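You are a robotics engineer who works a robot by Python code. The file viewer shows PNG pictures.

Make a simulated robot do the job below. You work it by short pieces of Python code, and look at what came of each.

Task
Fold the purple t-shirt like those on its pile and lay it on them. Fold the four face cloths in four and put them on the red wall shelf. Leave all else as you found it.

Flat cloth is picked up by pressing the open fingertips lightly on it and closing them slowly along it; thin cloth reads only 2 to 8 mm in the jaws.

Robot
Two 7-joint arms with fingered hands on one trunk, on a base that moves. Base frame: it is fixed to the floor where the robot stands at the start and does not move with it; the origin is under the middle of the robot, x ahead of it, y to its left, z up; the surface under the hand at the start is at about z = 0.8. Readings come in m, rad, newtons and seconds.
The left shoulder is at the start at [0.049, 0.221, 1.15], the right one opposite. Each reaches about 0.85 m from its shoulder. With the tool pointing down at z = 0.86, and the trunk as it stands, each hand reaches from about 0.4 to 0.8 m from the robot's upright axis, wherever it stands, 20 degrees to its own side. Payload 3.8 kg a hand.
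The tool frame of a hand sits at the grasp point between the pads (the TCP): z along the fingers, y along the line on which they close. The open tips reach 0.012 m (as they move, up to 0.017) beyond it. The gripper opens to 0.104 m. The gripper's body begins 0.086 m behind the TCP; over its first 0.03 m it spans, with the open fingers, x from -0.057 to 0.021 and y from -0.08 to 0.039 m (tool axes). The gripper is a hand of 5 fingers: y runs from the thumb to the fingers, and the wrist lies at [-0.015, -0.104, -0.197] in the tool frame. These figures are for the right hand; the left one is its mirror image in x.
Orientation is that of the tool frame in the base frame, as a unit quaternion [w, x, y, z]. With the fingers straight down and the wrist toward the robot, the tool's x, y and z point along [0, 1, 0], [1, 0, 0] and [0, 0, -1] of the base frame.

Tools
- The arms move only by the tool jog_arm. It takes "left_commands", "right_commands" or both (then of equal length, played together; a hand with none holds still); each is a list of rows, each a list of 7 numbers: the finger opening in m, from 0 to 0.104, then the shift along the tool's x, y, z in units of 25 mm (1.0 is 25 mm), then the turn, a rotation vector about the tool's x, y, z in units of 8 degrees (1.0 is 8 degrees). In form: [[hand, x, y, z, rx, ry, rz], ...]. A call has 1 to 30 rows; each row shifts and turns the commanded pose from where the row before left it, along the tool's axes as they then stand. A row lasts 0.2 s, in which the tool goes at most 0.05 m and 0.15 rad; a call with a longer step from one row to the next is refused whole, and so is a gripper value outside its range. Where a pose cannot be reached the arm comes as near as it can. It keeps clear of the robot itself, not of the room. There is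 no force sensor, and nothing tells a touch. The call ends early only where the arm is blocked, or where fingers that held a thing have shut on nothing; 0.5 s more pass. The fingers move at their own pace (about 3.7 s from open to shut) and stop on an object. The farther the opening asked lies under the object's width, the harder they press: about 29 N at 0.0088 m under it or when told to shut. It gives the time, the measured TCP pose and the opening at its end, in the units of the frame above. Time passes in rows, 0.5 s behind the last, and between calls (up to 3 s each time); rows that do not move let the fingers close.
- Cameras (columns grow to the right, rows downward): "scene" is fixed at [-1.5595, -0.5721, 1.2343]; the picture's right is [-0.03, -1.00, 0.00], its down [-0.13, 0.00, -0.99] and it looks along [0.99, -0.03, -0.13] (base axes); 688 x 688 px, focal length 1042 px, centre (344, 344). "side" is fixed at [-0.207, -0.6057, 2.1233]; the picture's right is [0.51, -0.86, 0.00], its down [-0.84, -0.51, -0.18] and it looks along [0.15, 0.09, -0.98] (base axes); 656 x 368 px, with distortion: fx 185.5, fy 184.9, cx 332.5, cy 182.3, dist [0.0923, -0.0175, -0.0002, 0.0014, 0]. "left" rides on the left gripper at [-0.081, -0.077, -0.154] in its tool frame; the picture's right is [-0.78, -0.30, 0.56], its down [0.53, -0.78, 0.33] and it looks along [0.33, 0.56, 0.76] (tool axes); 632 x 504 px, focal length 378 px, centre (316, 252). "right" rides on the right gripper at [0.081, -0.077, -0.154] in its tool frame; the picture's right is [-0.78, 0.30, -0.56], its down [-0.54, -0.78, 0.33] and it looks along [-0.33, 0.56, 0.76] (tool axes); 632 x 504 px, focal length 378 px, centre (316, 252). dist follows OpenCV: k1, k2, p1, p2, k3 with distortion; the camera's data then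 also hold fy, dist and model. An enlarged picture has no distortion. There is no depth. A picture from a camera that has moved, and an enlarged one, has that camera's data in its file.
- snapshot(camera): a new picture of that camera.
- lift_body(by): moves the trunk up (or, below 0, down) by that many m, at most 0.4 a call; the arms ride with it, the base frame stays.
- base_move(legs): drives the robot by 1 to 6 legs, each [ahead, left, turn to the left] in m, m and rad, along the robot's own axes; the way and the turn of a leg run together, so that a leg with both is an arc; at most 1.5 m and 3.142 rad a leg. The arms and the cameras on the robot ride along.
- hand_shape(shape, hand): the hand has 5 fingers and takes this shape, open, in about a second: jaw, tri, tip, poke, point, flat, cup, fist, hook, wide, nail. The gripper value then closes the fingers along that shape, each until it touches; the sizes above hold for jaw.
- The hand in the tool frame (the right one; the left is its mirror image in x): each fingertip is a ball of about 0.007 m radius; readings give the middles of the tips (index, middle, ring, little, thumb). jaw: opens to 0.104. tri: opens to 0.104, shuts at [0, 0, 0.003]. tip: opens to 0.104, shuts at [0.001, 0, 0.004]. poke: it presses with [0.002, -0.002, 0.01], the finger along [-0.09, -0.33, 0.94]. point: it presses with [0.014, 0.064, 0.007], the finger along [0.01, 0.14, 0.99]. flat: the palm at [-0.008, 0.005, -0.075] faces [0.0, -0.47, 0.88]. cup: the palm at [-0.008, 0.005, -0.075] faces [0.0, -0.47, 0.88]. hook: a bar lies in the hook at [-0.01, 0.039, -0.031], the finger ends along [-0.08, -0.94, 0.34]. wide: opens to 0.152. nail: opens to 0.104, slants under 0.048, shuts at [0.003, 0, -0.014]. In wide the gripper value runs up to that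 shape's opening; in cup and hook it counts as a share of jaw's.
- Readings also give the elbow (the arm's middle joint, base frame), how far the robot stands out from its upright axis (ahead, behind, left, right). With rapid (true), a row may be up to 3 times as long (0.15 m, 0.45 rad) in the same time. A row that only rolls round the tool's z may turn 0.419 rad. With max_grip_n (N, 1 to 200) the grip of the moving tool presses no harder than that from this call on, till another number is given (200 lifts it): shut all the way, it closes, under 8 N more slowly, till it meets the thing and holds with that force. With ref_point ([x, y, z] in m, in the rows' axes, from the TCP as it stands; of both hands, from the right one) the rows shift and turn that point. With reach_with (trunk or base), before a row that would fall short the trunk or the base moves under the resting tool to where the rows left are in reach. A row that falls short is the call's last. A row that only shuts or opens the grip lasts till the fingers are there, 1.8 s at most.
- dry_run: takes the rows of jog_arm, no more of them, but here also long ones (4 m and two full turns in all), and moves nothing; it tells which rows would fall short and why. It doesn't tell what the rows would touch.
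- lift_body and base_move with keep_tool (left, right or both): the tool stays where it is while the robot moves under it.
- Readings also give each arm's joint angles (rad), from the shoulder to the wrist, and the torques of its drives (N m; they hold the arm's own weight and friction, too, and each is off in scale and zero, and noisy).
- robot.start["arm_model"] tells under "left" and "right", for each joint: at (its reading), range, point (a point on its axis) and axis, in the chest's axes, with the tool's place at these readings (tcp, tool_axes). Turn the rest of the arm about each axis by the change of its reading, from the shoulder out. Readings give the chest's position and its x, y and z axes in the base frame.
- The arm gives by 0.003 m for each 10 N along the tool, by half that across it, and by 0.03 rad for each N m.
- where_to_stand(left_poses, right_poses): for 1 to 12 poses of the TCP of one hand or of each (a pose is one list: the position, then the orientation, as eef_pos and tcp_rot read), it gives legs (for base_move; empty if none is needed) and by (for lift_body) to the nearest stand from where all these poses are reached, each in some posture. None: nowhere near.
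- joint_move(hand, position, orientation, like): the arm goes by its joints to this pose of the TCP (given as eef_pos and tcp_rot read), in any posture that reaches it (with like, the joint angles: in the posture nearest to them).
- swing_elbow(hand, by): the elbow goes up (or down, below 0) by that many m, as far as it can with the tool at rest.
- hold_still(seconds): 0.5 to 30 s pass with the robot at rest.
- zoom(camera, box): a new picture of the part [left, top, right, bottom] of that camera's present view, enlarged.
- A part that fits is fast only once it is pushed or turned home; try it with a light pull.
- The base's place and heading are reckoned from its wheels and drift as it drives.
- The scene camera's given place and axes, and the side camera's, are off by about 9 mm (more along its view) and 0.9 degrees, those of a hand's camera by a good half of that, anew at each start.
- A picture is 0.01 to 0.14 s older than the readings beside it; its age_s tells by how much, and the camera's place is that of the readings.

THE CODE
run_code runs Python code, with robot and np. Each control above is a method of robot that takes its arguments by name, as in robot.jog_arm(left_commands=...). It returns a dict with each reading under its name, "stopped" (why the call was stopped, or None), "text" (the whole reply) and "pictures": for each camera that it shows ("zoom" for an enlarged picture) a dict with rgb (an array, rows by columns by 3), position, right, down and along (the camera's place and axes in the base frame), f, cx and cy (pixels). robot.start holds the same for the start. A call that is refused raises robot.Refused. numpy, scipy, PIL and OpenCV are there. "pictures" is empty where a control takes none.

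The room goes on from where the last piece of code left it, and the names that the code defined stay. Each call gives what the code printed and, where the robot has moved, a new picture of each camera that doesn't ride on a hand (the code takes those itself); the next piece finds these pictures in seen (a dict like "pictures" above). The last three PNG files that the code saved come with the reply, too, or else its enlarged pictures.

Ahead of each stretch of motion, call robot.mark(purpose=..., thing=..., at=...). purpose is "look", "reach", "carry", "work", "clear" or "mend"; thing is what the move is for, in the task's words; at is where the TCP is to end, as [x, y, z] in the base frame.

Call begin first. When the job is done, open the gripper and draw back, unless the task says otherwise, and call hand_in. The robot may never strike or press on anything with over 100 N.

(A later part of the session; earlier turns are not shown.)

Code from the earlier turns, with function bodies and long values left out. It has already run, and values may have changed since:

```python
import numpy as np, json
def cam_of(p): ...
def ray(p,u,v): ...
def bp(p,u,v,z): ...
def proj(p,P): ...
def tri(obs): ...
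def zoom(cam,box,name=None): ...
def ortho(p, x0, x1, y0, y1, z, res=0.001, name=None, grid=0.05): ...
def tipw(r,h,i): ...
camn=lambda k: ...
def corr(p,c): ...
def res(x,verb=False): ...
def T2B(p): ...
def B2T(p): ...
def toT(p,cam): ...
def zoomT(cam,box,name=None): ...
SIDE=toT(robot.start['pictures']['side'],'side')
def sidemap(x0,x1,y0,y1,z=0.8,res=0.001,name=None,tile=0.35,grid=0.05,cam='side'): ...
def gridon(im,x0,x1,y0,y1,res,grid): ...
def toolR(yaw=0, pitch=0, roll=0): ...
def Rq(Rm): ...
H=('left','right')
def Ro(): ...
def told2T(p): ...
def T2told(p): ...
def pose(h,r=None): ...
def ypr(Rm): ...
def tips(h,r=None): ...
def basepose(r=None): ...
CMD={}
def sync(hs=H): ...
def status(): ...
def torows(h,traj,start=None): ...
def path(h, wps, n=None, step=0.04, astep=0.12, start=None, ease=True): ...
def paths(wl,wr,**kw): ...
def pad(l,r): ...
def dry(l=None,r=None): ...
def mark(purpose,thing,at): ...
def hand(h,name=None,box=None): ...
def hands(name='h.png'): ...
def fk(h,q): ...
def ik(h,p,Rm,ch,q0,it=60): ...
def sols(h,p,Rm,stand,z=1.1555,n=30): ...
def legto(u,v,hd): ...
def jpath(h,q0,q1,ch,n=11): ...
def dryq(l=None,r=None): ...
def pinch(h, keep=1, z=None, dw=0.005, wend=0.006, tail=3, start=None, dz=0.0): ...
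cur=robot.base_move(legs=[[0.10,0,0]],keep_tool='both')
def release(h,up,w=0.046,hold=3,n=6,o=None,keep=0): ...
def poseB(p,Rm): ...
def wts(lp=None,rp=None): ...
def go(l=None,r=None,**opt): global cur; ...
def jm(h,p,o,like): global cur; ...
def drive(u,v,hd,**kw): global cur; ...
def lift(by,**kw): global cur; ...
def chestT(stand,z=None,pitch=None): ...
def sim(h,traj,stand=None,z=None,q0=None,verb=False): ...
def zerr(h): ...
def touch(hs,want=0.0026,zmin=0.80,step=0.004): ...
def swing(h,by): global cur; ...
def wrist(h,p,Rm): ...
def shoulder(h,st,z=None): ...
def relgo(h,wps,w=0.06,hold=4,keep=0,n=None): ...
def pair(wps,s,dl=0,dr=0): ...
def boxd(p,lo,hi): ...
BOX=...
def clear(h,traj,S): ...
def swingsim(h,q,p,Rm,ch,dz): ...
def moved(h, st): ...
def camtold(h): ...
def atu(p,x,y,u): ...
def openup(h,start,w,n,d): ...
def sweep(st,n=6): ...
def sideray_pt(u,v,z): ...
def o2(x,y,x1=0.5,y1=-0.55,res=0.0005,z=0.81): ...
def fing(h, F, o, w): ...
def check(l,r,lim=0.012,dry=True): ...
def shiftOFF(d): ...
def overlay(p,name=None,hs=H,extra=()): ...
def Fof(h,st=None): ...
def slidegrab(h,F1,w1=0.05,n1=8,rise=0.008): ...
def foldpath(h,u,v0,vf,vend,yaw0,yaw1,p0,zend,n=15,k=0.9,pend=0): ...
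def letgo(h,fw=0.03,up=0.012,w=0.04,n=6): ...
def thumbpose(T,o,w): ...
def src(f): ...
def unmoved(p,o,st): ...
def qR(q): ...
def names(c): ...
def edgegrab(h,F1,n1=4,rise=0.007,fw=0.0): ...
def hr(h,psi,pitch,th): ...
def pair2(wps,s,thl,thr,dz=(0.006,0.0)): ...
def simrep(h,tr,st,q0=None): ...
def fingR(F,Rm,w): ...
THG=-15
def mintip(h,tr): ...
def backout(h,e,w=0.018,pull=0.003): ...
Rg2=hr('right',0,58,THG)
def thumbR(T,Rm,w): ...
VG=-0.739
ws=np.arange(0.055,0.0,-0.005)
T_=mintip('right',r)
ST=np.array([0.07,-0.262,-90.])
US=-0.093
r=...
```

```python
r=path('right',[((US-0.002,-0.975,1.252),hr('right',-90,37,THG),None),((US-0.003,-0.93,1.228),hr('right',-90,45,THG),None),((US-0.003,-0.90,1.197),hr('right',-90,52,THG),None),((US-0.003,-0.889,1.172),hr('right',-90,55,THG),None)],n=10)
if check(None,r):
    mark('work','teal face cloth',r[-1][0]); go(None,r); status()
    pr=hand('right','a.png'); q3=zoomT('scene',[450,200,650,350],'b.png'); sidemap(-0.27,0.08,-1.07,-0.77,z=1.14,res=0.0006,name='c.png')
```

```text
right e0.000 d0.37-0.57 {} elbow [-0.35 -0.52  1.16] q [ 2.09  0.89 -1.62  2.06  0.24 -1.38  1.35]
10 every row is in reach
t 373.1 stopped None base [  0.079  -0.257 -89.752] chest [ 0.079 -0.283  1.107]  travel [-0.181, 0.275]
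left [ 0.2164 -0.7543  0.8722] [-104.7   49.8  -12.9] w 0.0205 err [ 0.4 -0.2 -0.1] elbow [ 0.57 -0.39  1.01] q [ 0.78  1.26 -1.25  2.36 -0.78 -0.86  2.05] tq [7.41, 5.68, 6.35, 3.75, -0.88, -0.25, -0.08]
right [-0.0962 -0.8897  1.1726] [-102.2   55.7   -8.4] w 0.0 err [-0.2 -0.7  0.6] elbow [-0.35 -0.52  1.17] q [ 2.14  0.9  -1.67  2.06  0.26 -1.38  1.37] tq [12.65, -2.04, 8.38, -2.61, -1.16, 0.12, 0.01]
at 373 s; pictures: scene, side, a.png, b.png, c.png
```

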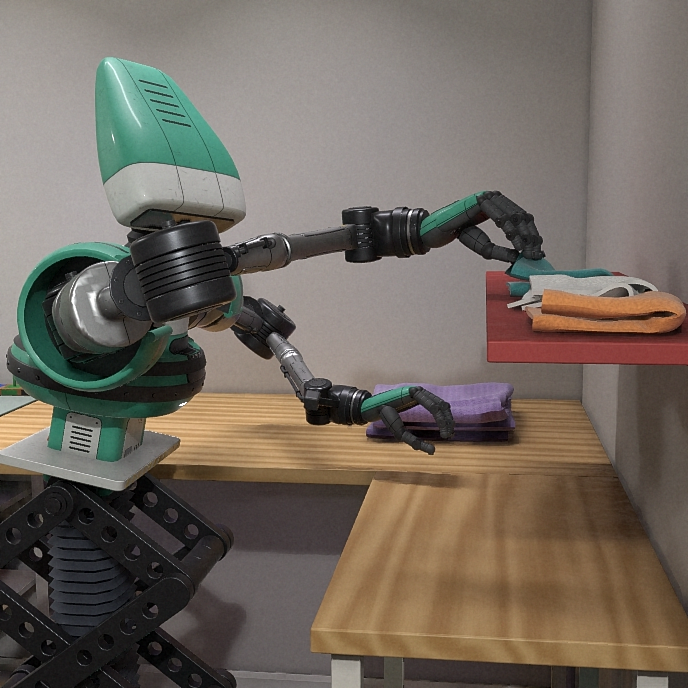

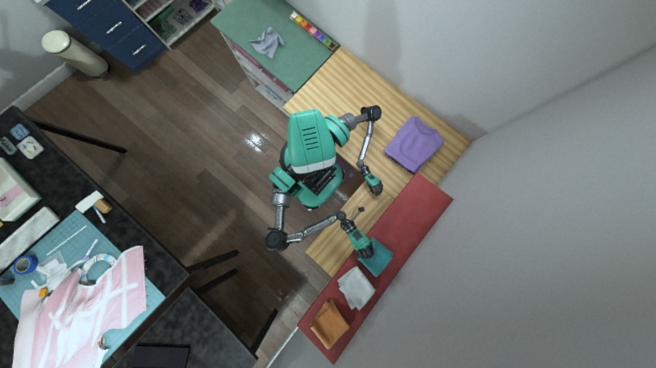

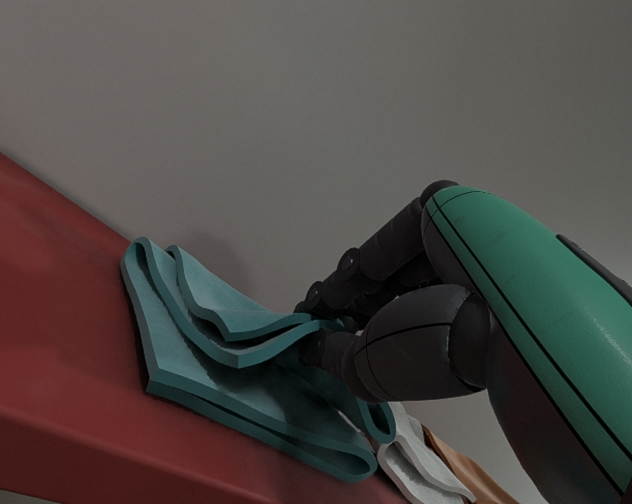

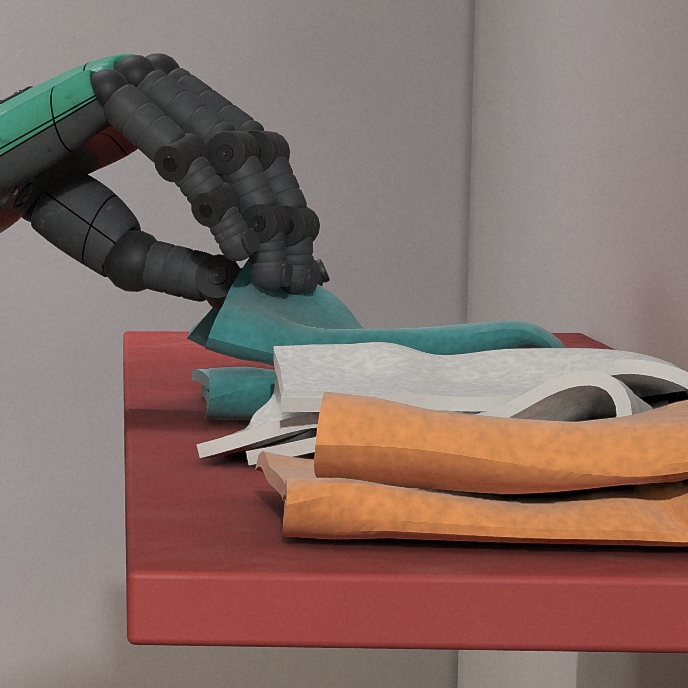

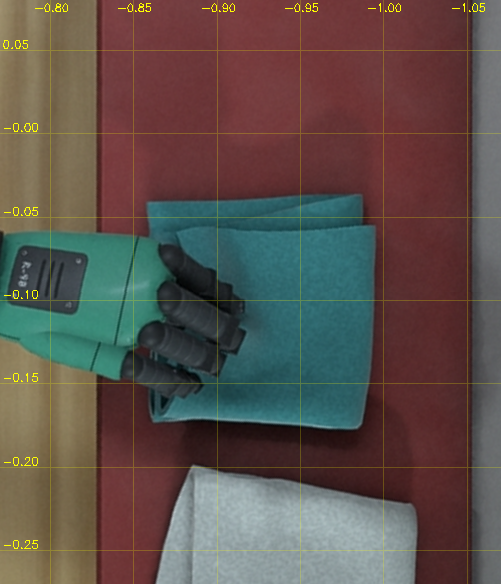

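```python
p0,R0,_=CMD['right']; e=np.array([0.0,1,0]); p1=p0+[0.006,0.002,-0.007]
r=[((p0+p1)/2,R0,0.0),(p1,R0,0.0),(p1+[0,0,0.002],R0,0.02),(p1+e*0.002+[0,0,0.005],R0,0.02),(p1+e*0.007+[0,0,0.006],R0,0.02),(p1+e*0.02+[0,0,0.006],R0,0.02),(p1+e*0.038+[0,0,0.008],R0,0.02)]
r+=path('right',[(p1+e*0.07+[0,0,0.025],hr('right',-90,42,-8),0.03)],start=r[-1],n=3)
if check(None,r):
    mark('clear','teal face cloth',r[-1][0]); go(None,r); status()
    pr=hand('right','a.png'); sidemap(-0.6,0.08,-1.07,-0.77,z=1.145,res=0.0009,name='b.png'); sidemap(0.40,0.85,0.42,0.88,z=0.81,res=0.0007,name='c.png')
```

```text
right e0.000 d0.33-0.37 {} elbow [-0.37 -0.49  1.18] q [ 2.23  1.   -1.49  2.19  0.71 -1.42  1.21]
10 every row is in reach
t 375.6 stopped None base [  0.079  -0.257 -89.752] chest [ 0.079 -0.283  1.106]  travel [-0.181, 0.275]
left [ 0.2165 -0.7542  0.872 ] [-104.7   49.8  -12.9] w 0.0205 err [ 0.5 -0.1 -0.3] elbow [ 0.57 -0.39  1.01] q [ 0.78  1.26 -1.25  2.36 -0.77 -0.86  2.05] tq [7.37, 4.99, 6.4, 4.16, -0.8, -0.25, -0.09]
right [-0.0894 -0.8172  1.1905] [-95.3  42.3  -6. ] w 0.0288 err [ 0.6 -0.2  0.5] elbow [-0.37 -0.48  1.18] q [ 2.25  1.   -1.51  2.2   0.72 -1.42  1.22] tq [11.25, -1.9, 7.71, -3.56, -0.98, 0.4, -0.07]
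at 376 s; pictures: scene, side, a.png, b.png, c.png
```

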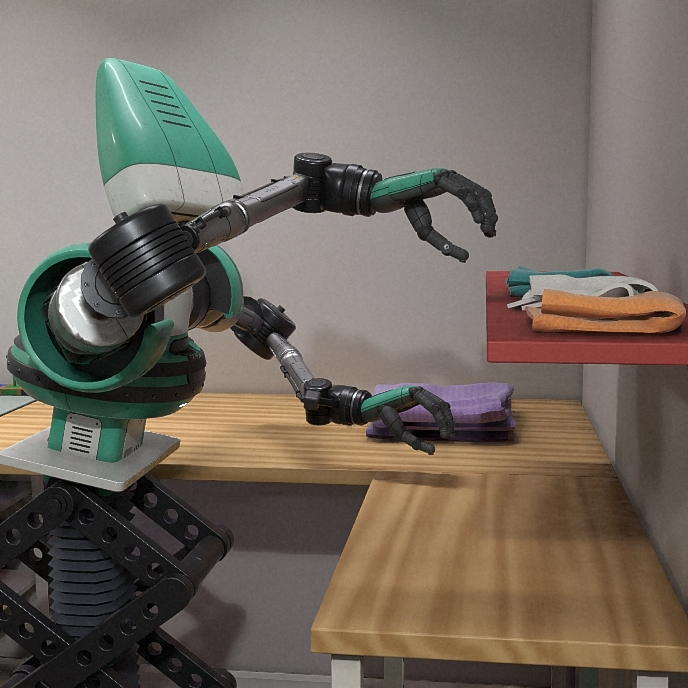

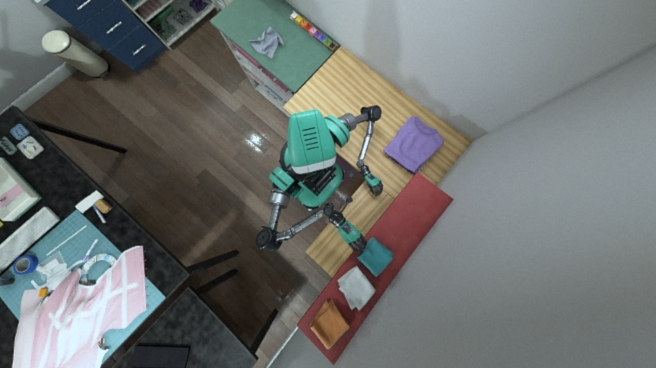

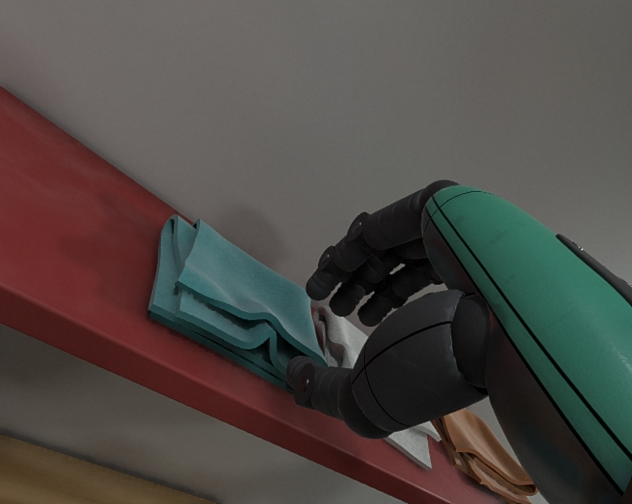

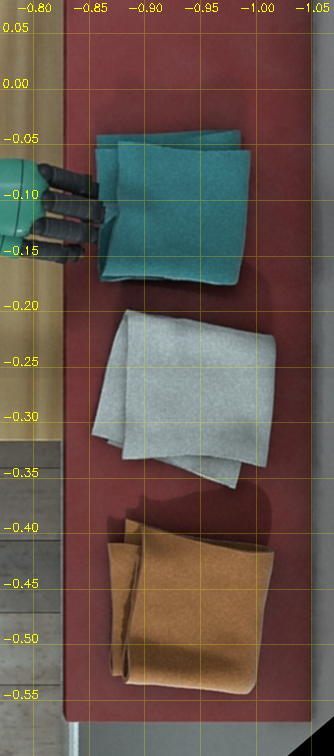

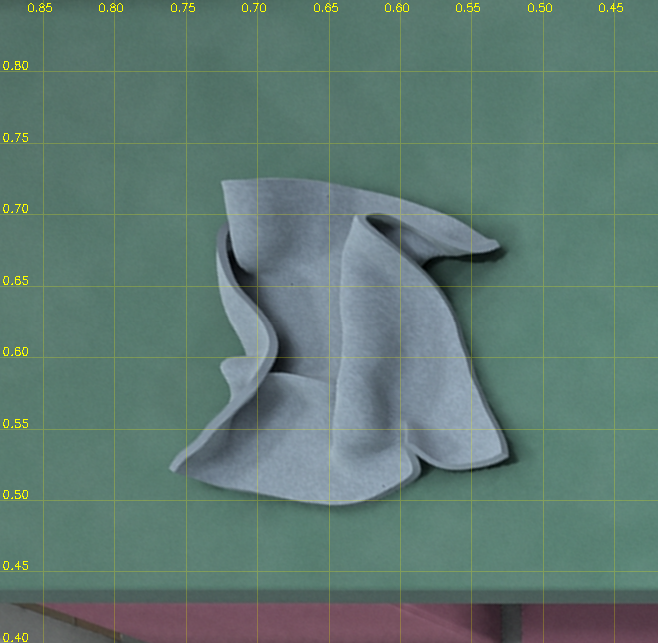

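```python
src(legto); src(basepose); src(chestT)
pr=hand('right','a.png',[130,190,370,410]); sidemap(-0.7,1.05,-0.7,1.3,z=0.3,res=0.003,name='b.png',grid=0.2,tile=0.6)
c_=proj(SIDE,np.array([0.61,0.64,0.81])); qg=zoomT('side',[c_[0]-32,c_[1]-22,c_[0]+32,c_[1]+22],'c.png')
```

```text
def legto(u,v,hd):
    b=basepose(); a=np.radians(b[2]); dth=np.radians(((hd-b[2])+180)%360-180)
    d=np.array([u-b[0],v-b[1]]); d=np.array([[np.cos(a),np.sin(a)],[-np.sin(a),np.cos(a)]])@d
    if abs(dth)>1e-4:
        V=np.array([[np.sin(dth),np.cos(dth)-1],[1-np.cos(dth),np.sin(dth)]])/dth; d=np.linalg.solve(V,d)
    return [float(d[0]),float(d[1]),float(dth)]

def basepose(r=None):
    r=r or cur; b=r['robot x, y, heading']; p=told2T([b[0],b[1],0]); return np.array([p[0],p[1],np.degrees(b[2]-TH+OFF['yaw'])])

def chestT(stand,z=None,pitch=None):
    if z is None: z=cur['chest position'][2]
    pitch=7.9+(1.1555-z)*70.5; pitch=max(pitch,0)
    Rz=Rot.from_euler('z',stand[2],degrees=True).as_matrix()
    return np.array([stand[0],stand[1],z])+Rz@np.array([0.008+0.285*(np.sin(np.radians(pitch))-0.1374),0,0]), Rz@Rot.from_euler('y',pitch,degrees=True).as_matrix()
at 376 s; pictures: a.png, b.png, c.png
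```

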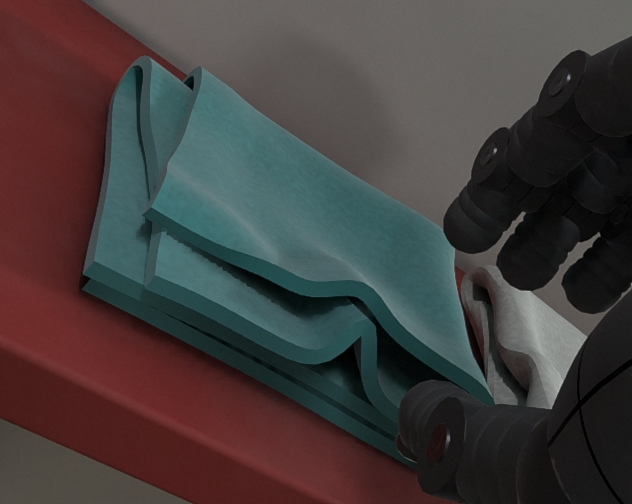

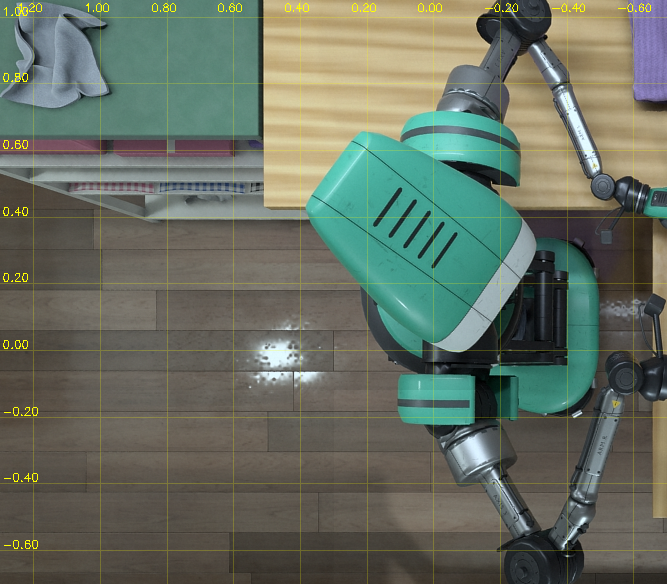

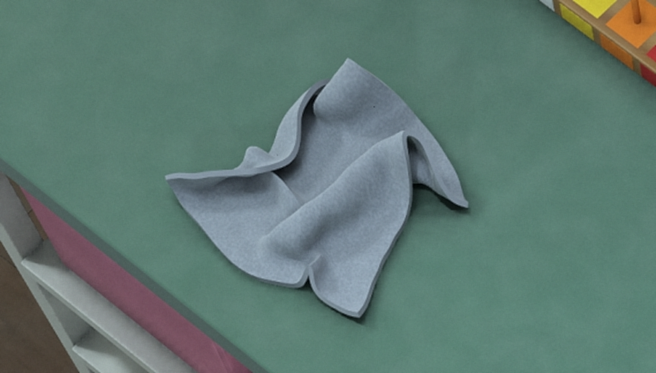

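```python
BOX['tealS']=([-0.18,-1.0,1.127],[-0.035,-0.855,1.16]); BOX['grey']=([0.5,0.52,0.8],[0.73,0.77,0.85])
def legsto(stands):
    b=basepose(); legs=[]; poses=[]
    for u,v,hd in stands:
        a=np.radians(b[2]); dth=np.radians(((hd-b[2])+180)%360-180)
        d=np.array([[np.cos(a),np.sin(a)],[-np.sin(a),np.cos(a)]])@np.array([u-b[0],v-b[1]])
        Vf=lambda t:(np.array([[np.sin(t),np.cos(t)-1],[1-np.cos(t),np.sin(t)]])/t if abs(t)>1e-4 else np.eye(2))
        d=np.linalg.solve(Vf(dth),d); legs.append([float(d[0]),float(d[1]),float(dth)])
        for s_ in np.linspace(0,1,9)[1:]:
            x=np.array([[np.cos(a),-np.sin(a)],[np.sin(a),np.cos(a)]])@(Vf(dth*s_)@(d*s_)); poses.append(np.array([b[0]+x[0],b[1]+x[1],b[2]+np.degrees(dth*s_)]))
        b=np.array([u,v,hd],float)
    return legs,poses
def routecheck(poses,cmd=None):
    out={}; keep={h:CMD[h] for h in H}
    if cmd: CMD.update(cmd)
    try:
        for st in poses:
            for h in H:
                m_=moved(h,st); S_=sim(h,[m_],st)
                for k,v in clear(h,[m_],S_).items(): out[(h,)+k]=min(v,out.get((h,)+k,1))
                for b,(lo,hi) in BOX.items():
                    d=boxd(m_[0][None],lo,hi).min()-0.04
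                    if d<0.03: out[(h,b,'tcp')]=min(round(float(d),3),out.get((h,b,'tcp'),1))
    finally: CMD.update(keep)
    P=np.array(poses); print('leg dist',np.linalg.norm(P[:,:2]-[0.33,0.155],axis=1).min().round(3),'max u',P[:,0].max().round(3)); return out
l=path('left',[((0.205,-0.75,0.945),(-99,20,0),0.05)],n=5)
print(check(l,None))
legs,poses=legsto([(-0.09,0.02,-45),(-0.02,0.645,0)]); print(legs); print(np.array(poses).round(2)); print(routecheck(poses,{'left':list(l[-1])}))
```

```text
left e0.000 d0.26-0.28 {} elbow [ 0.55 -0.47  1.04] q [ 1.32  1.09 -1.14  2.43  0.56 -1.3   1.17]
5 every row is in reach
True
[[-0.3288223481137089, -0.050278359439018656, 0.7810689114031188], [-0.17907276463390626, 0.6200260913242356, 0.7853981633974483]]
[[  0.07  -0.22 -84.16]
 [  0.06  -0.18 -78.56]
 [  0.04  -0.14 -72.97]
 [  0.02  -0.1  -67.38]
 [ -0.    -0.07 -61.78]
 [ -0.03  -0.04 -56.19]
 [ -0.06  -0.01 -50.59]
 [ -0.09   0.02 -45.  ]
 [ -0.05   0.09 -39.38]
 [ -0.03   0.17 -33.75]
 [ -0.01   0.25 -28.12]
 [  0.01   0.33 -22.5 ]
 [  0.01   0.41 -16.88]
 [  0.01   0.49 -11.25]
 [ -0.     0.57  -5.62]
 [ -0.02   0.64   0.  ]]
leg dist 0.348 max u 0.07
{}
at 376 s; pictures: scene, side
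```

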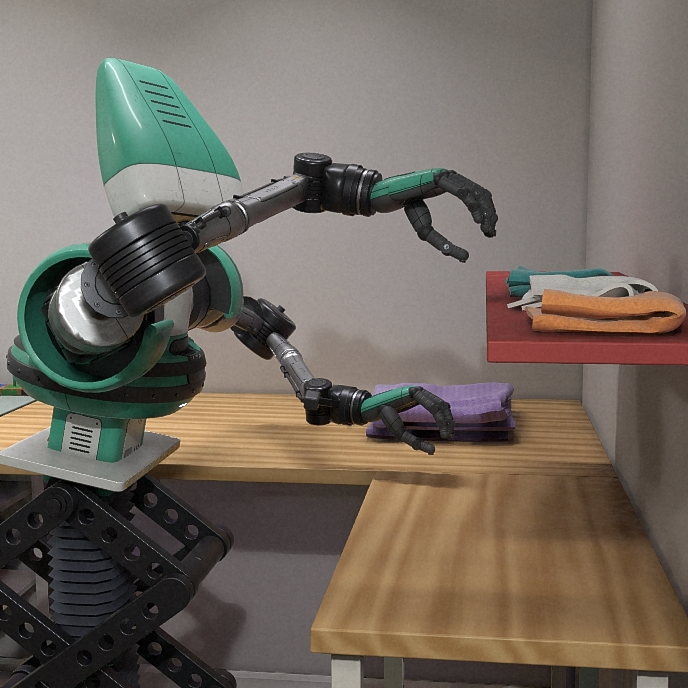

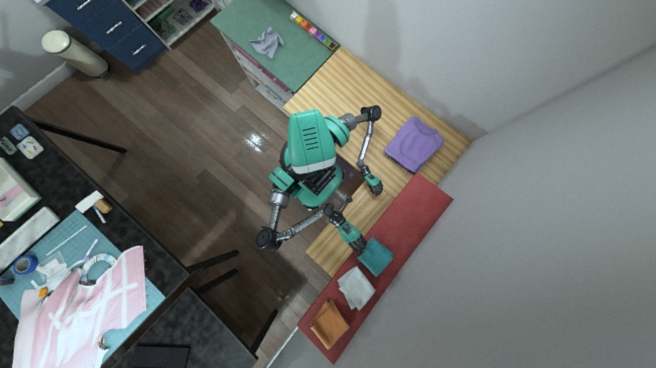

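```python
l=path('left',[((0.205,-0.775,0.94),(-99,20,0),0.05)],n=5)
legs,poses=legsto([(-0.14,0.02,-45),(-0.04,0.645,0)]); rc=routecheck(poses,{'left':list(l[-1])}); print(rc)
def drives(legs,**kw):
    global cur
    cur=robot.base_move(legs=legs,**kw); sync()
    odd=[x for x in cur['text'].split('\n') if not x.startswith(('time','left_','right_','left joints allow','right joints allow','trunk travel','robot x','stands out','chest '))]
    if odd: print('NOTE',odd)
if check(l,None) and not rc:
    mark('reach','grey face cloth',(0.48,0.77,0.94)); go(l,None); drives(legs); status()
    pl=hand('left','a.png'); pr=hand('right','b.png')
    c_=proj(SIDE,np.array([0.55,0.66,0.9])); q1=zoomT('side',[c_[0]-48,c_[1]-30,c_[0]+48,c_[1]+36]); overlay(q1,'c.png')
```

```text
leg dist 0.385 max u 0.064
{}
left e0.000 d0.27-0.30 {} elbow [ 0.54 -0.48  1.04] q [ 1.34  1.05 -1.16  2.34  0.56 -1.26  1.14]
5 every row is in reach
t 383.7 stopped None base [-0.034  0.647 -0.313] chest [-0.007  0.651  1.106]  travel [-0.181, 0.275]
left [0.4871 0.7697 0.94  ] [-9.7 20.  -0.2] w 0.0493 err [0. 0. 0.] elbow [0.19 1.11 1.03] q [ 1.31  1.04 -1.12  2.34  0.56 -1.27  1.13] tq [10.35, 1.88, 7.36, 0.75, -0.89, 0.56, -0.04]
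right [0.5249 0.4739 1.1908] [-6.2 42.3 -5.9] w 0.0288 err [0. 0. 0.] elbow [0.19 0.2  1.18] q [ 2.25  1.   -1.52  2.2   0.72 -1.42  1.22] tq [10.74, -2.46, 7.48, -3.33, -1.08, 0.23, -0.03]
at 384 s; pictures: scene, side, a.png, b.png, c.png
```

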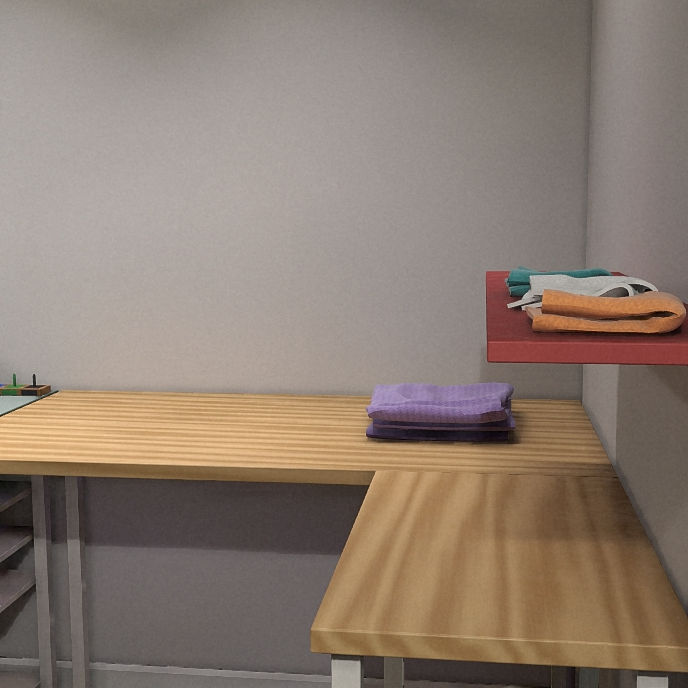

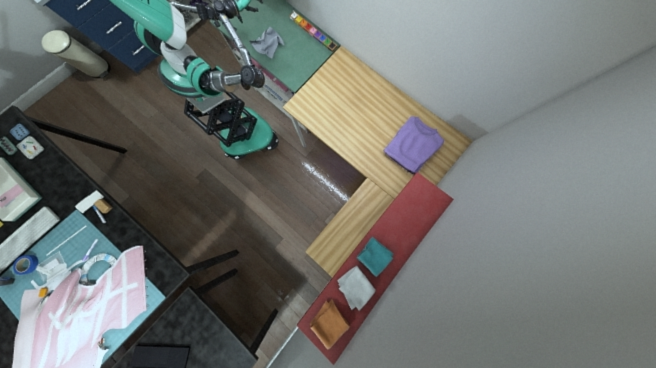

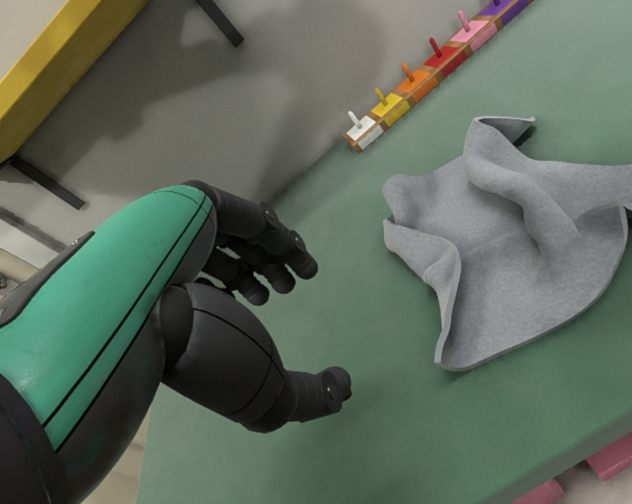

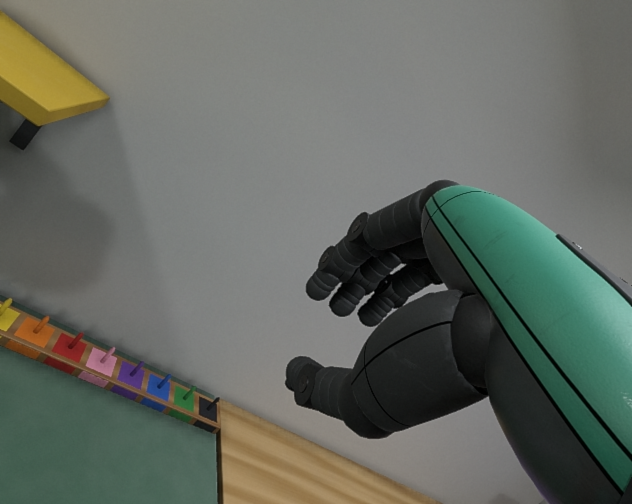

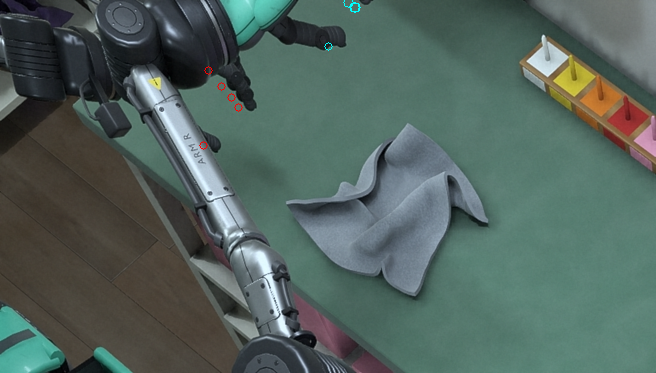

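```python
r=path('right',[((0.505,0.49,1.07),(2,22,0),0.05),((0.49,0.515,0.925),(9,20,0),0.05)])
if check(None,r):
    mark('reach','grey face cloth',r[-1][0]); go(None,r); status()
    pl=hand('left','a.png',[340,90,632,400]); pr=hand('right','b.png'); plf=hand('left')
```

```text
right e0.000 d0.30-0.34 {} elbow [0.19 0.18 1.1 ] q [ 1.83  1.1  -1.72  2.31  0.57 -1.09  1.35]
10 every row is in reach
t 386.1 stopped None base [-0.034  0.647 -0.313] chest [-0.007  0.65   1.106]  travel [-0.181, 0.275]
left [0.4871 0.7692 0.9401] [-9.9 20.  -0.1] w 0.0493 err [ 0.1 -0.5  0.1] elbow [0.19 1.11 1.03] q [ 1.31  1.04 -1.13  2.34  0.55 -1.27  1.13] tq [10.3, 1.85, 7.31, 0.92, -0.88, 0.5, -0.03]
right [0.4902 0.514  0.9251] [ 8.9 19.9 -0.1] w 0.0487 err [ 0.2 -1.   0.1] elbow [0.18 0.18 1.1 ] q [ 1.83  1.11 -1.72  2.32  0.57 -1.09  1.34] tq [10.5, 0.03, 7.96, 0.0, -0.92, 0.15, 0.0]
at 386 s; pictures: scene, side, a.png, b.png
```

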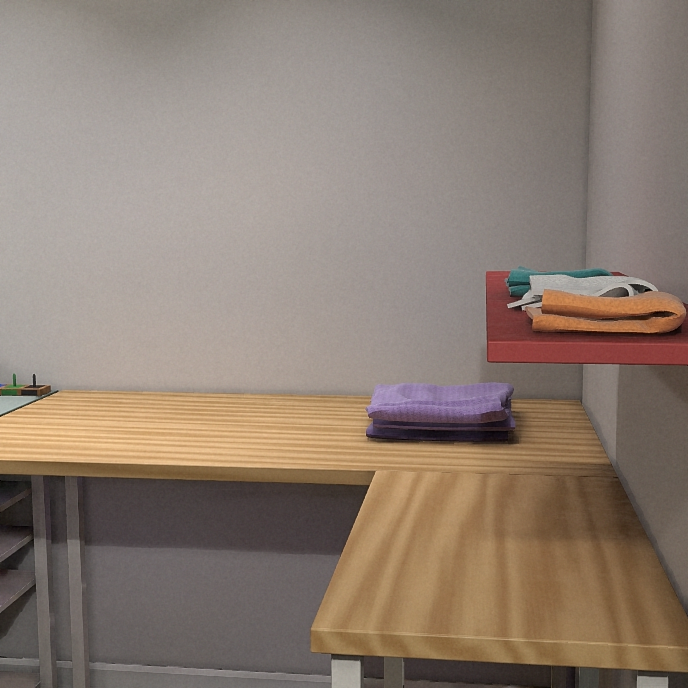

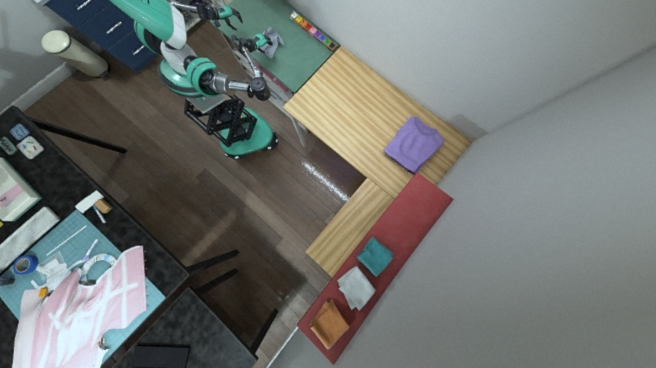

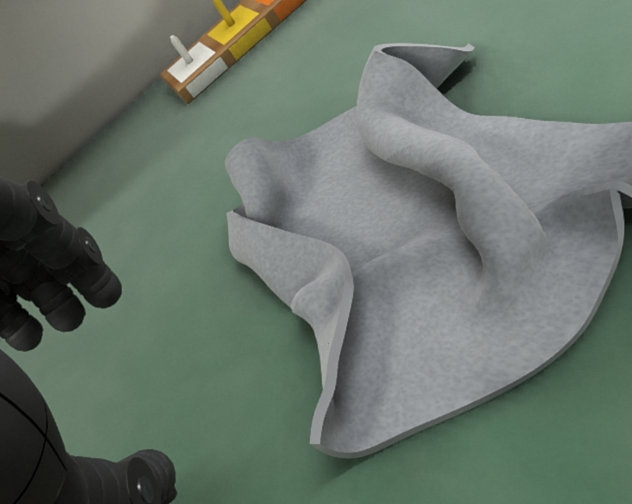

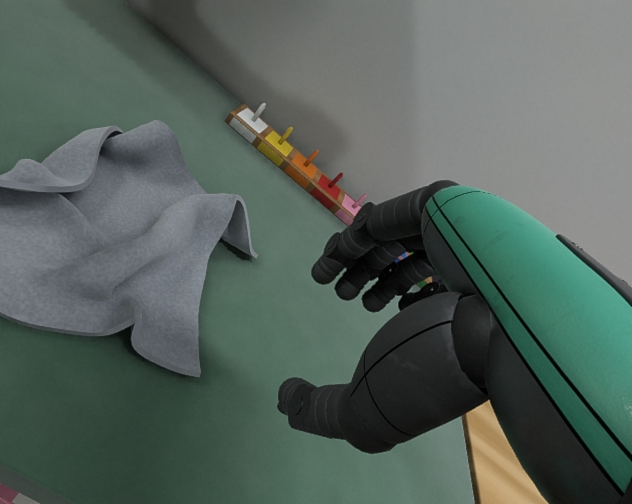

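```python
pl['position']=pl['position']+[0,0,-0.005]
F_={'farR':((472,48),(256,257),(467,207)),'pleat':((617,187),(131,325),(309,263)),'peak':((378,47),(240,196),(403,131)),'farL':((243,139),(160,120),(348,58))}
offs=[]
for k,(a_,b_,c_) in F_.items():
    P,res=tri([(pl,*a_),(pr,*b_)]); Ps=bp(qg,*c_,P[2]); offs.append(Ps-P); print(k,P.round(3),res,(Ps-P).round(3))
off=np.mean(offs[:3],0); qg2=dict(qg); qg2['position']=qg['position']-off
print('nearL',tri([(pl,315,444),(qg2,165,177)]))
print('nearR',tri([(pr,200,376),(qg2,361,318)]))
print('L edge top',tri([(pl,353,278),(pr,82,187),(qg2,292,160)]))
pr2=hand('right','b.png',[60,240,260,420]); pl2=hand('left','a.png',[400,240,560,400])
sidemap(0.40,0.80,0.45,0.85,z=0.81,res=0.0007,name='c.png');
```

```text
farR [0.693 0.533 0.784] [array([4. , 3.9]), array([ 1.9, -2.5])] [-0.    0.02  0.  ]
pleat [0.526 0.586 0.805] [array([17.4, 11.4]), array([ 6.6, -9.5])] [0.018 0.017 0.   ]
peak [0.68  0.588 0.841] [array([2.4, 2.7]), array([ 1.4, -1.6])] [0.    0.013 0.   ]
farL [0.665 0.682 0.86 ] [array([4.3, 4.6]), array([ 2.5, -3.3])] [ 0.027 -0.009 -0.   ]
nearL (array([0.51903894, 0.75148969, 0.80334595]), [array([1.7, 1.5]), array([ 0.2, -1.1])])
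nearR (array([0.53046659, 0.5219608 , 0.78865086]), [array([ 2.8, -5.1]), array([-1.5,  4.9])])
L edge top (array([0.60983114, 0.6891745 , 0.78707807]), [array([-12.1,  -4.4]), array([3.2, 3.3]), array([-2.5,  6.2])])
at 386 s; pictures: b.png, a.png, c.png
```

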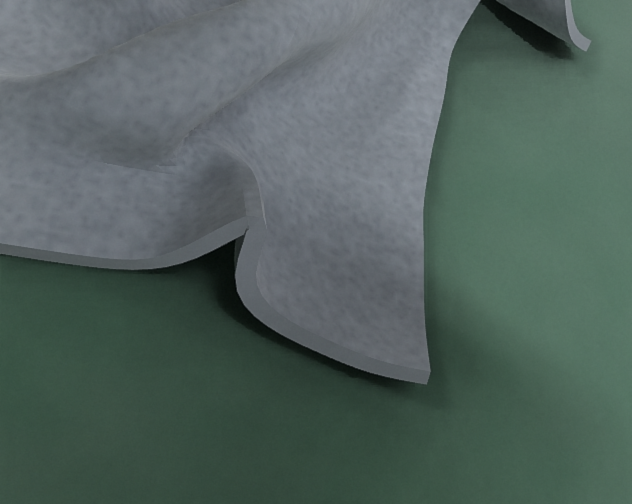

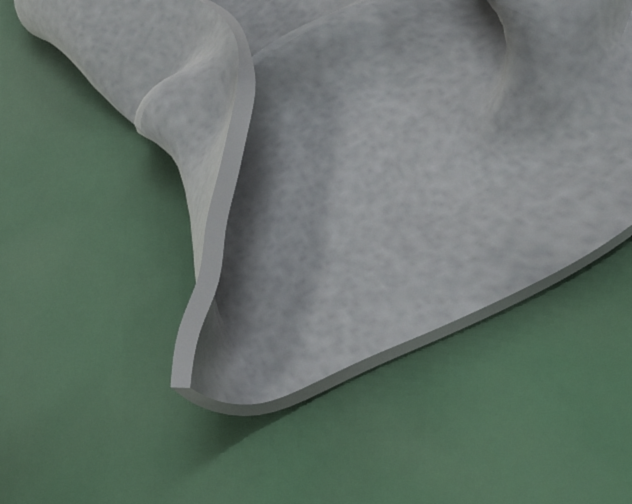

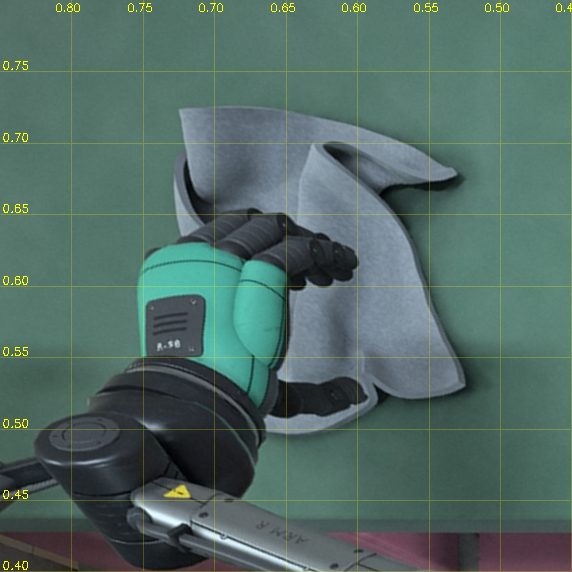

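```python
c_=proj(SIDE,tips('left').mean(0)); qa=zoomT('side',[c_[0]-20,max(c_[1]-14,0),c_[0]+20,max(c_[1]-14,0)+28]); overlay(qa,'a.png')
c_=proj(SIDE,tips('right').mean(0)); qb=zoomT('side',[c_[0]-20,c_[1]-14,c_[0]+20,c_[1]+14]); overlay(qb,'b.png')
for q_,h in((qa,'left'),(qb,'right')):
    for i in (0,3,4):
        t=tips(h)[i]; print(h,i,t.round(3),proj(q_,t).round(0),(proj(q_,t+[0.01,0,0])-proj(q_,t)).round(1),(proj(q_,t+[0,0.01,0])-proj(q_,t)).round(1),(proj(q_,t+[0,0,0.01])-proj(q_,t)).round(1))
```

```text
left 0 [0.517 0.758 0.947] [377. 202.] [ 13.6 -11.9] [-13.3 -10.4] [ -8.7 -18.6]
left 3 [0.522 0.806 0.963] [306. 116.] [ 13.7 -11.9] [-13.4 -10.4] [ -9.3 -19.4]
left 4 [0.458 0.774 0.927] [293. 293.] [ 13.5 -11.9] [-13.1 -10.4] [ -9.2 -17.8]
right 0 [0.52  0.526 0.933] [320. 151.] [ 13.2 -12.2] [-13.6 -10.6] [ -6.4 -16.8]
right 3 [0.525 0.477 0.949] [383. 170.] [ 13.4 -12.4] [-13.9 -10.8] [ -6.  -16.9]
right 4 [0.46  0.509 0.91 ] [277. 278.] [ 13.2 -12.2] [-13.4 -10.6] [ -6.6 -15.7]
at 386 s; pictures: a.png, b.png
```

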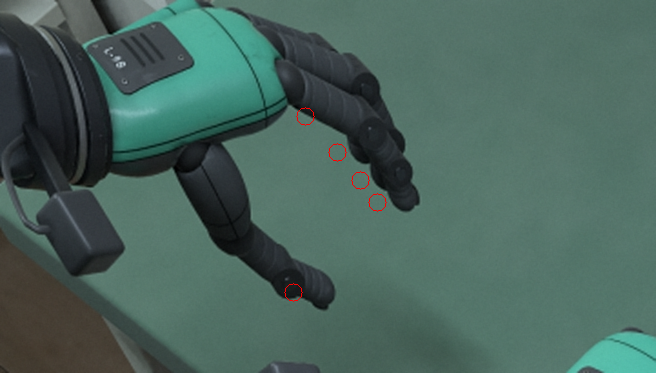

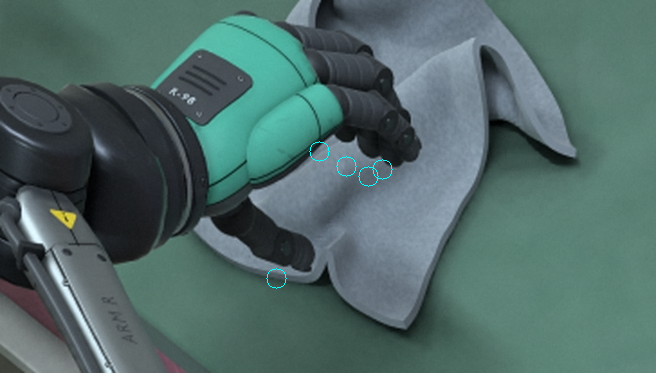

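```python
qL=dict(qg); qL['position']=qg['position']-[0.013,-0.003,0]; qR_=dict(qg); qR_['position']=qg['position']-[0.019,0,0]
pl2['position']=pl2['position']+[0,0,-0.006]
print('nearL',tri([(pl2,180,386),(qL,165,177)]))
print('nearR',tri([(pr2,428,378),(qR_,361,316)]))
print('pleat R',tri([(pr2,250,222),(qR_,309,263)]))
print('farR',tri([(pr,256,257),(qR_,467,207)]), tri([(pl,472,48),(qL,467,207)]))
print('peak',tri([(pr,240,196),(qR_,403,131)]), tri([(pl,378,47),(qL,403,131)]))
print('bump',tri([(pl2,137,127),(qL,250,147)]))
for px in [(245,412),(300,400),(450,335),(620,235)]: print('L near edge',px,bp(pl2,*px,0.802).round(3),bp(pl2,*px,0.815).round(3))
for px in [(165,177),(200,175),(240,172),(275,165),(293,150),(300,115)]: print('side Ledge',px,bp(qL,*px,0.83).round(3),proj(pl2,bp(qL,*px,0.83)).round(0),proj(pl2,bp(qL,*px,0.845)).round(0))
for px in [(428,378),(425,300),(425,200),(340,358),(260,318),(240,280)]: print('R',px,bp(pr2,*px,0.803).round(3),bp(pr2,*px,0.812).round(3))
for x in [(0,470),(40,490)]: print('edge',bp(pr,*x,0.797).round(3))
```

```text
nearL (array([0.50211912, 0.74735375, 0.82637202]), [array([7. , 6.3]), array([ 0.4, -2.3])])
nearR (array([0.51429264, 0.52599974, 0.80717303]), [array([ 0.7, -1.1]), array([-0.1,  0.4])])
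pleat R (array([0.51401112, 0.58449196, 0.82211325]), [array([ 5.3, -9. ]), array([-0.6,  2.9])])
farR (array([0.66296815, 0.53634298, 0.80356954]), [array([-0. ,  0.3]), array([-0. , -0.3])]) (array([0.67271758, 0.54323315, 0.80156203]), [array([4.2, 1.9]), array([ 0.2, -3.4])])
peak (array([0.65231234, 0.58687385, 0.85590941]), [array([-0. ,  0.3]), array([-0.1, -0.2])]) (array([0.66165955, 0.5942068 , 0.85309687]), [array([3. , 1.3]), array([-0.1, -2.4])])
bump (array([0.57910025, 0.72137664, 0.81698975]), [array([3.7, 2.2]), array([-0. , -1.4])])
L near edge (245, 412) [0.506 0.743 0.802] [0.498 0.741 0.815]
L near edge (300, 400) [0.501 0.731 0.802] [0.493 0.73  0.815]
L near edge (450, 335) [0.494 0.698 0.802] [0.487 0.699 0.815]
L near edge (620, 235) [0.492 0.661 0.802] [0.484 0.663 0.815]
side Ledge (165, 177) [0.498 0.742 0.83 ] [209. 384.] [260. 331.]
side Ledge (200, 175) [0.521 0.72  0.83 ] [241. 248.] [291. 191.]
side Ledge (240, 172) [0.546 0.695 0.83 ] [270. 111.] [319.  49.]
side Ledge (275, 165) [0.572 0.676 0.83 ] [275.   5.] [321. -58.]
side Ledge (293, 150) [0.594 0.675 0.83 ] [232. -39.] [ 273. -101.]
side Ledge (300, 115) [0.625 0.697 0.83 ] [115. -41.] [147. -97.]
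R (428, 378) [0.517 0.525 0.803] [0.511 0.527 0.812]
R (425, 300) [0.535 0.537 0.803] [0.529 0.538 0.812]
R (425, 200) [0.563 0.552 0.803] [0.555 0.553 0.812]
R (340, 358) [0.508 0.547 0.803] [0.502 0.548 0.812]
R (260, 318) [0.505 0.568 0.803] [0.499 0.568 0.812]
R (240, 280) [0.51  0.577 0.803] [0.504 0.577 0.812]
edge [0.419 0.586 0.797]
edge [0.42  0.565 0.797]
at 386 s; pictures: none, as the robot has not moved
```

```python
print([bp(SIDE,*x,0.0).round(2) for x in [(140,72),(168,47),(105,75)]])
BOX.pop('grey',None); BOX['green']=([0.418,0.2,0.76],[0.99,1.11,0.8])
oG=(-106,8,28); RG=toolR(*oG); GG=np.array([0.5125,0.731,0.822])
wl=[((0.495,0.765,0.905),(-55,12,12),0.04),(GG-RG[:,2]*0.04,oG,0.04)]
preR=fing('right',(0.530,0.552,0.838),(19,0,0),0.104)
l=path('left',wl); r=path('right',[preR],n=len(l))
print(check(l+path('left',[(GG,oG,0.04)],start=l[-1]),None))
if check(l,r):
    mark('reach','grey face cloth',GG); go(l,r); status()
    pl=hand('left'); overlay(pl,'a.png',hs=('left',),extra=[(0.503,0.748,0.832),GG]); pr=hand('right'); overlay(pr,'b.png',hs=('right',),extra=[(0.514,0.526,0.807),(0.53,0.552,0.803)])
    c_=proj(SIDE,np.array([0.53,0.66,0.83])); q1=zoomT('side',[c_[0]-30,c_[1]-22,c_[0]+30,c_[1]+22],'c.png')
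```

```text
[array([-0.28,  2.23,  0.  ]), array([0.17, 2.25, 0.  ]), array([-0.57,  2.47,  0.  ])]
left e0.000 d0.30-0.46 {} elbow [0.22 1.07 1.  ] q [ 1.23  0.88 -1.19  1.66  1.91 -0.91 -1.57]
22 every row is in reach
True
left e0.000 d0.30-0.44 {} elbow [0.2  1.09 1.02] q [ 1.27  0.96 -1.17  1.77  1.93 -0.94 -1.51]
right e0.000 d0.31-0.36 {} elbow [0.22 0.2  1.09] q [ 1.76  0.96 -1.74  2.1   0.93 -1.01  1.01]
19 every row is in reach
t 390.3 stopped None base [-0.034  0.647 -0.313] chest [-0.006  0.651  1.104]  travel [-0.181, 0.275]
left [0.4962 0.7414 0.8573] [-105.9    8.1   27.8] w 0.0412 err [ 0.1 -0.1  0.3] elbow [0.21 1.09 1.02] q [ 1.27  0.96 -1.16  1.79  1.92 -0.94 -1.49] tq [12.98, 1.85, 8.05, 1.52, 0.54, 0.64, 0.02]
right [0.4742 0.5323 0.8413] [18.8 -0.2  0.1] w 0.0973 err [-0.  -0.5 -0.5] elbow [0.22 0.2  1.1 ] q [ 1.84  0.96 -1.82  2.11  0.96 -0.98  1.03] tq [13.11, -0.18, 8.63, -0.07, -0.55, 0.35, -0.04]
at 391 s; pictures: scene, side, a.png, b.png, c.png
```

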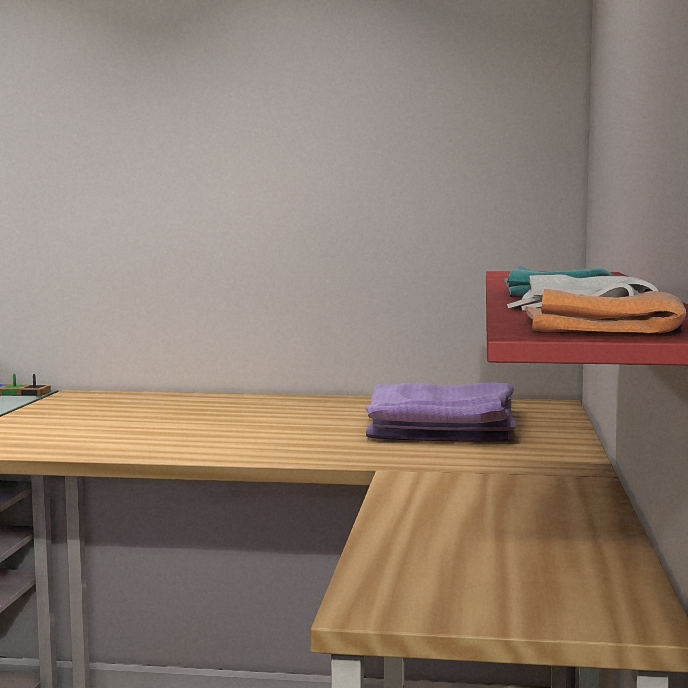

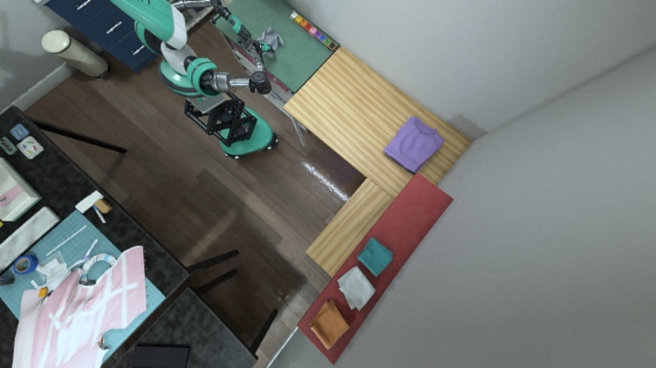

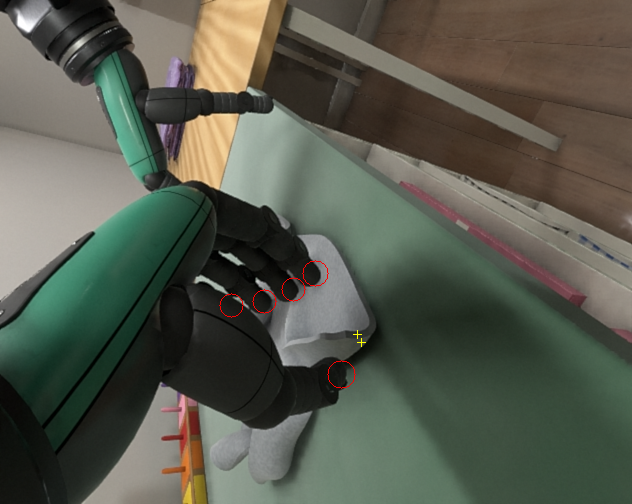

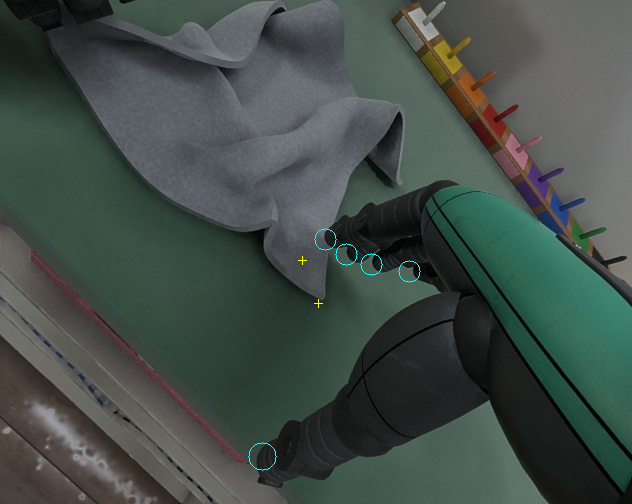

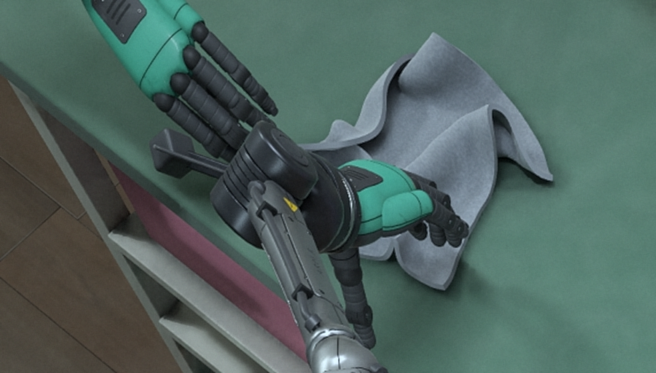

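```python
l=path('left',[(GG,oG,0.04)],n=5); r=path('right',[fing('right',(0.534,0.551,0.8085),(19,0,0),0.104)],n=5)
if check(l,r):
    mark('reach','grey face cloth',GG); go(l,r); touch(['right'],zmin=0.80,step=0.003,want=0.0025); status(); print(Fof('right'))
    pl=hand('left','a.png',[220,200,460,430]); pr=hand('right','b.png')
```

```text
left e0.000 d0.44-0.46 {} elbow [0.22 1.07 1.  ] q [ 1.23  0.88 -1.18  1.67  1.9  -0.92 -1.56]
right e0.000 d0.36-0.37 {} elbow [0.22 0.21 1.09] q [ 1.77  0.94 -1.83  2.06  0.87 -0.94  1.05]
5 every row is in reach
touch [('right', np.float64(0.8082), np.float64(1.9))]
t 395.0 stopped None base [-0.034  0.647 -0.313] chest [-0.007  0.651  1.105]  travel [-0.181, 0.275]
left [0.5121 0.7314 0.8223] [-105.8    8.2   27.9] w 0.0412 err [-0.4  0.4  0.3] elbow [0.22 1.08 1.  ] q [ 1.23  0.88 -1.18  1.68  1.9  -0.91 -1.55] tq [13.08, 2.67, 8.25, 2.25, 0.66, 0.63, -0.02]
right [0.478  0.5312 0.8082] [18.8  0.1  0.1] w 0.0973 err [-0.2 -0.6  1.9] elbow [0.22 0.21 1.09] q [ 1.76  0.94 -1.84  2.07  0.86 -0.93  1.06] tq [11.21, 0.16, 7.29, -0.01, -0.4, 0.38, -0.01]
[0.534  0.551  0.8025]
at 395 s; pictures: scene, side, a.png, b.png
```

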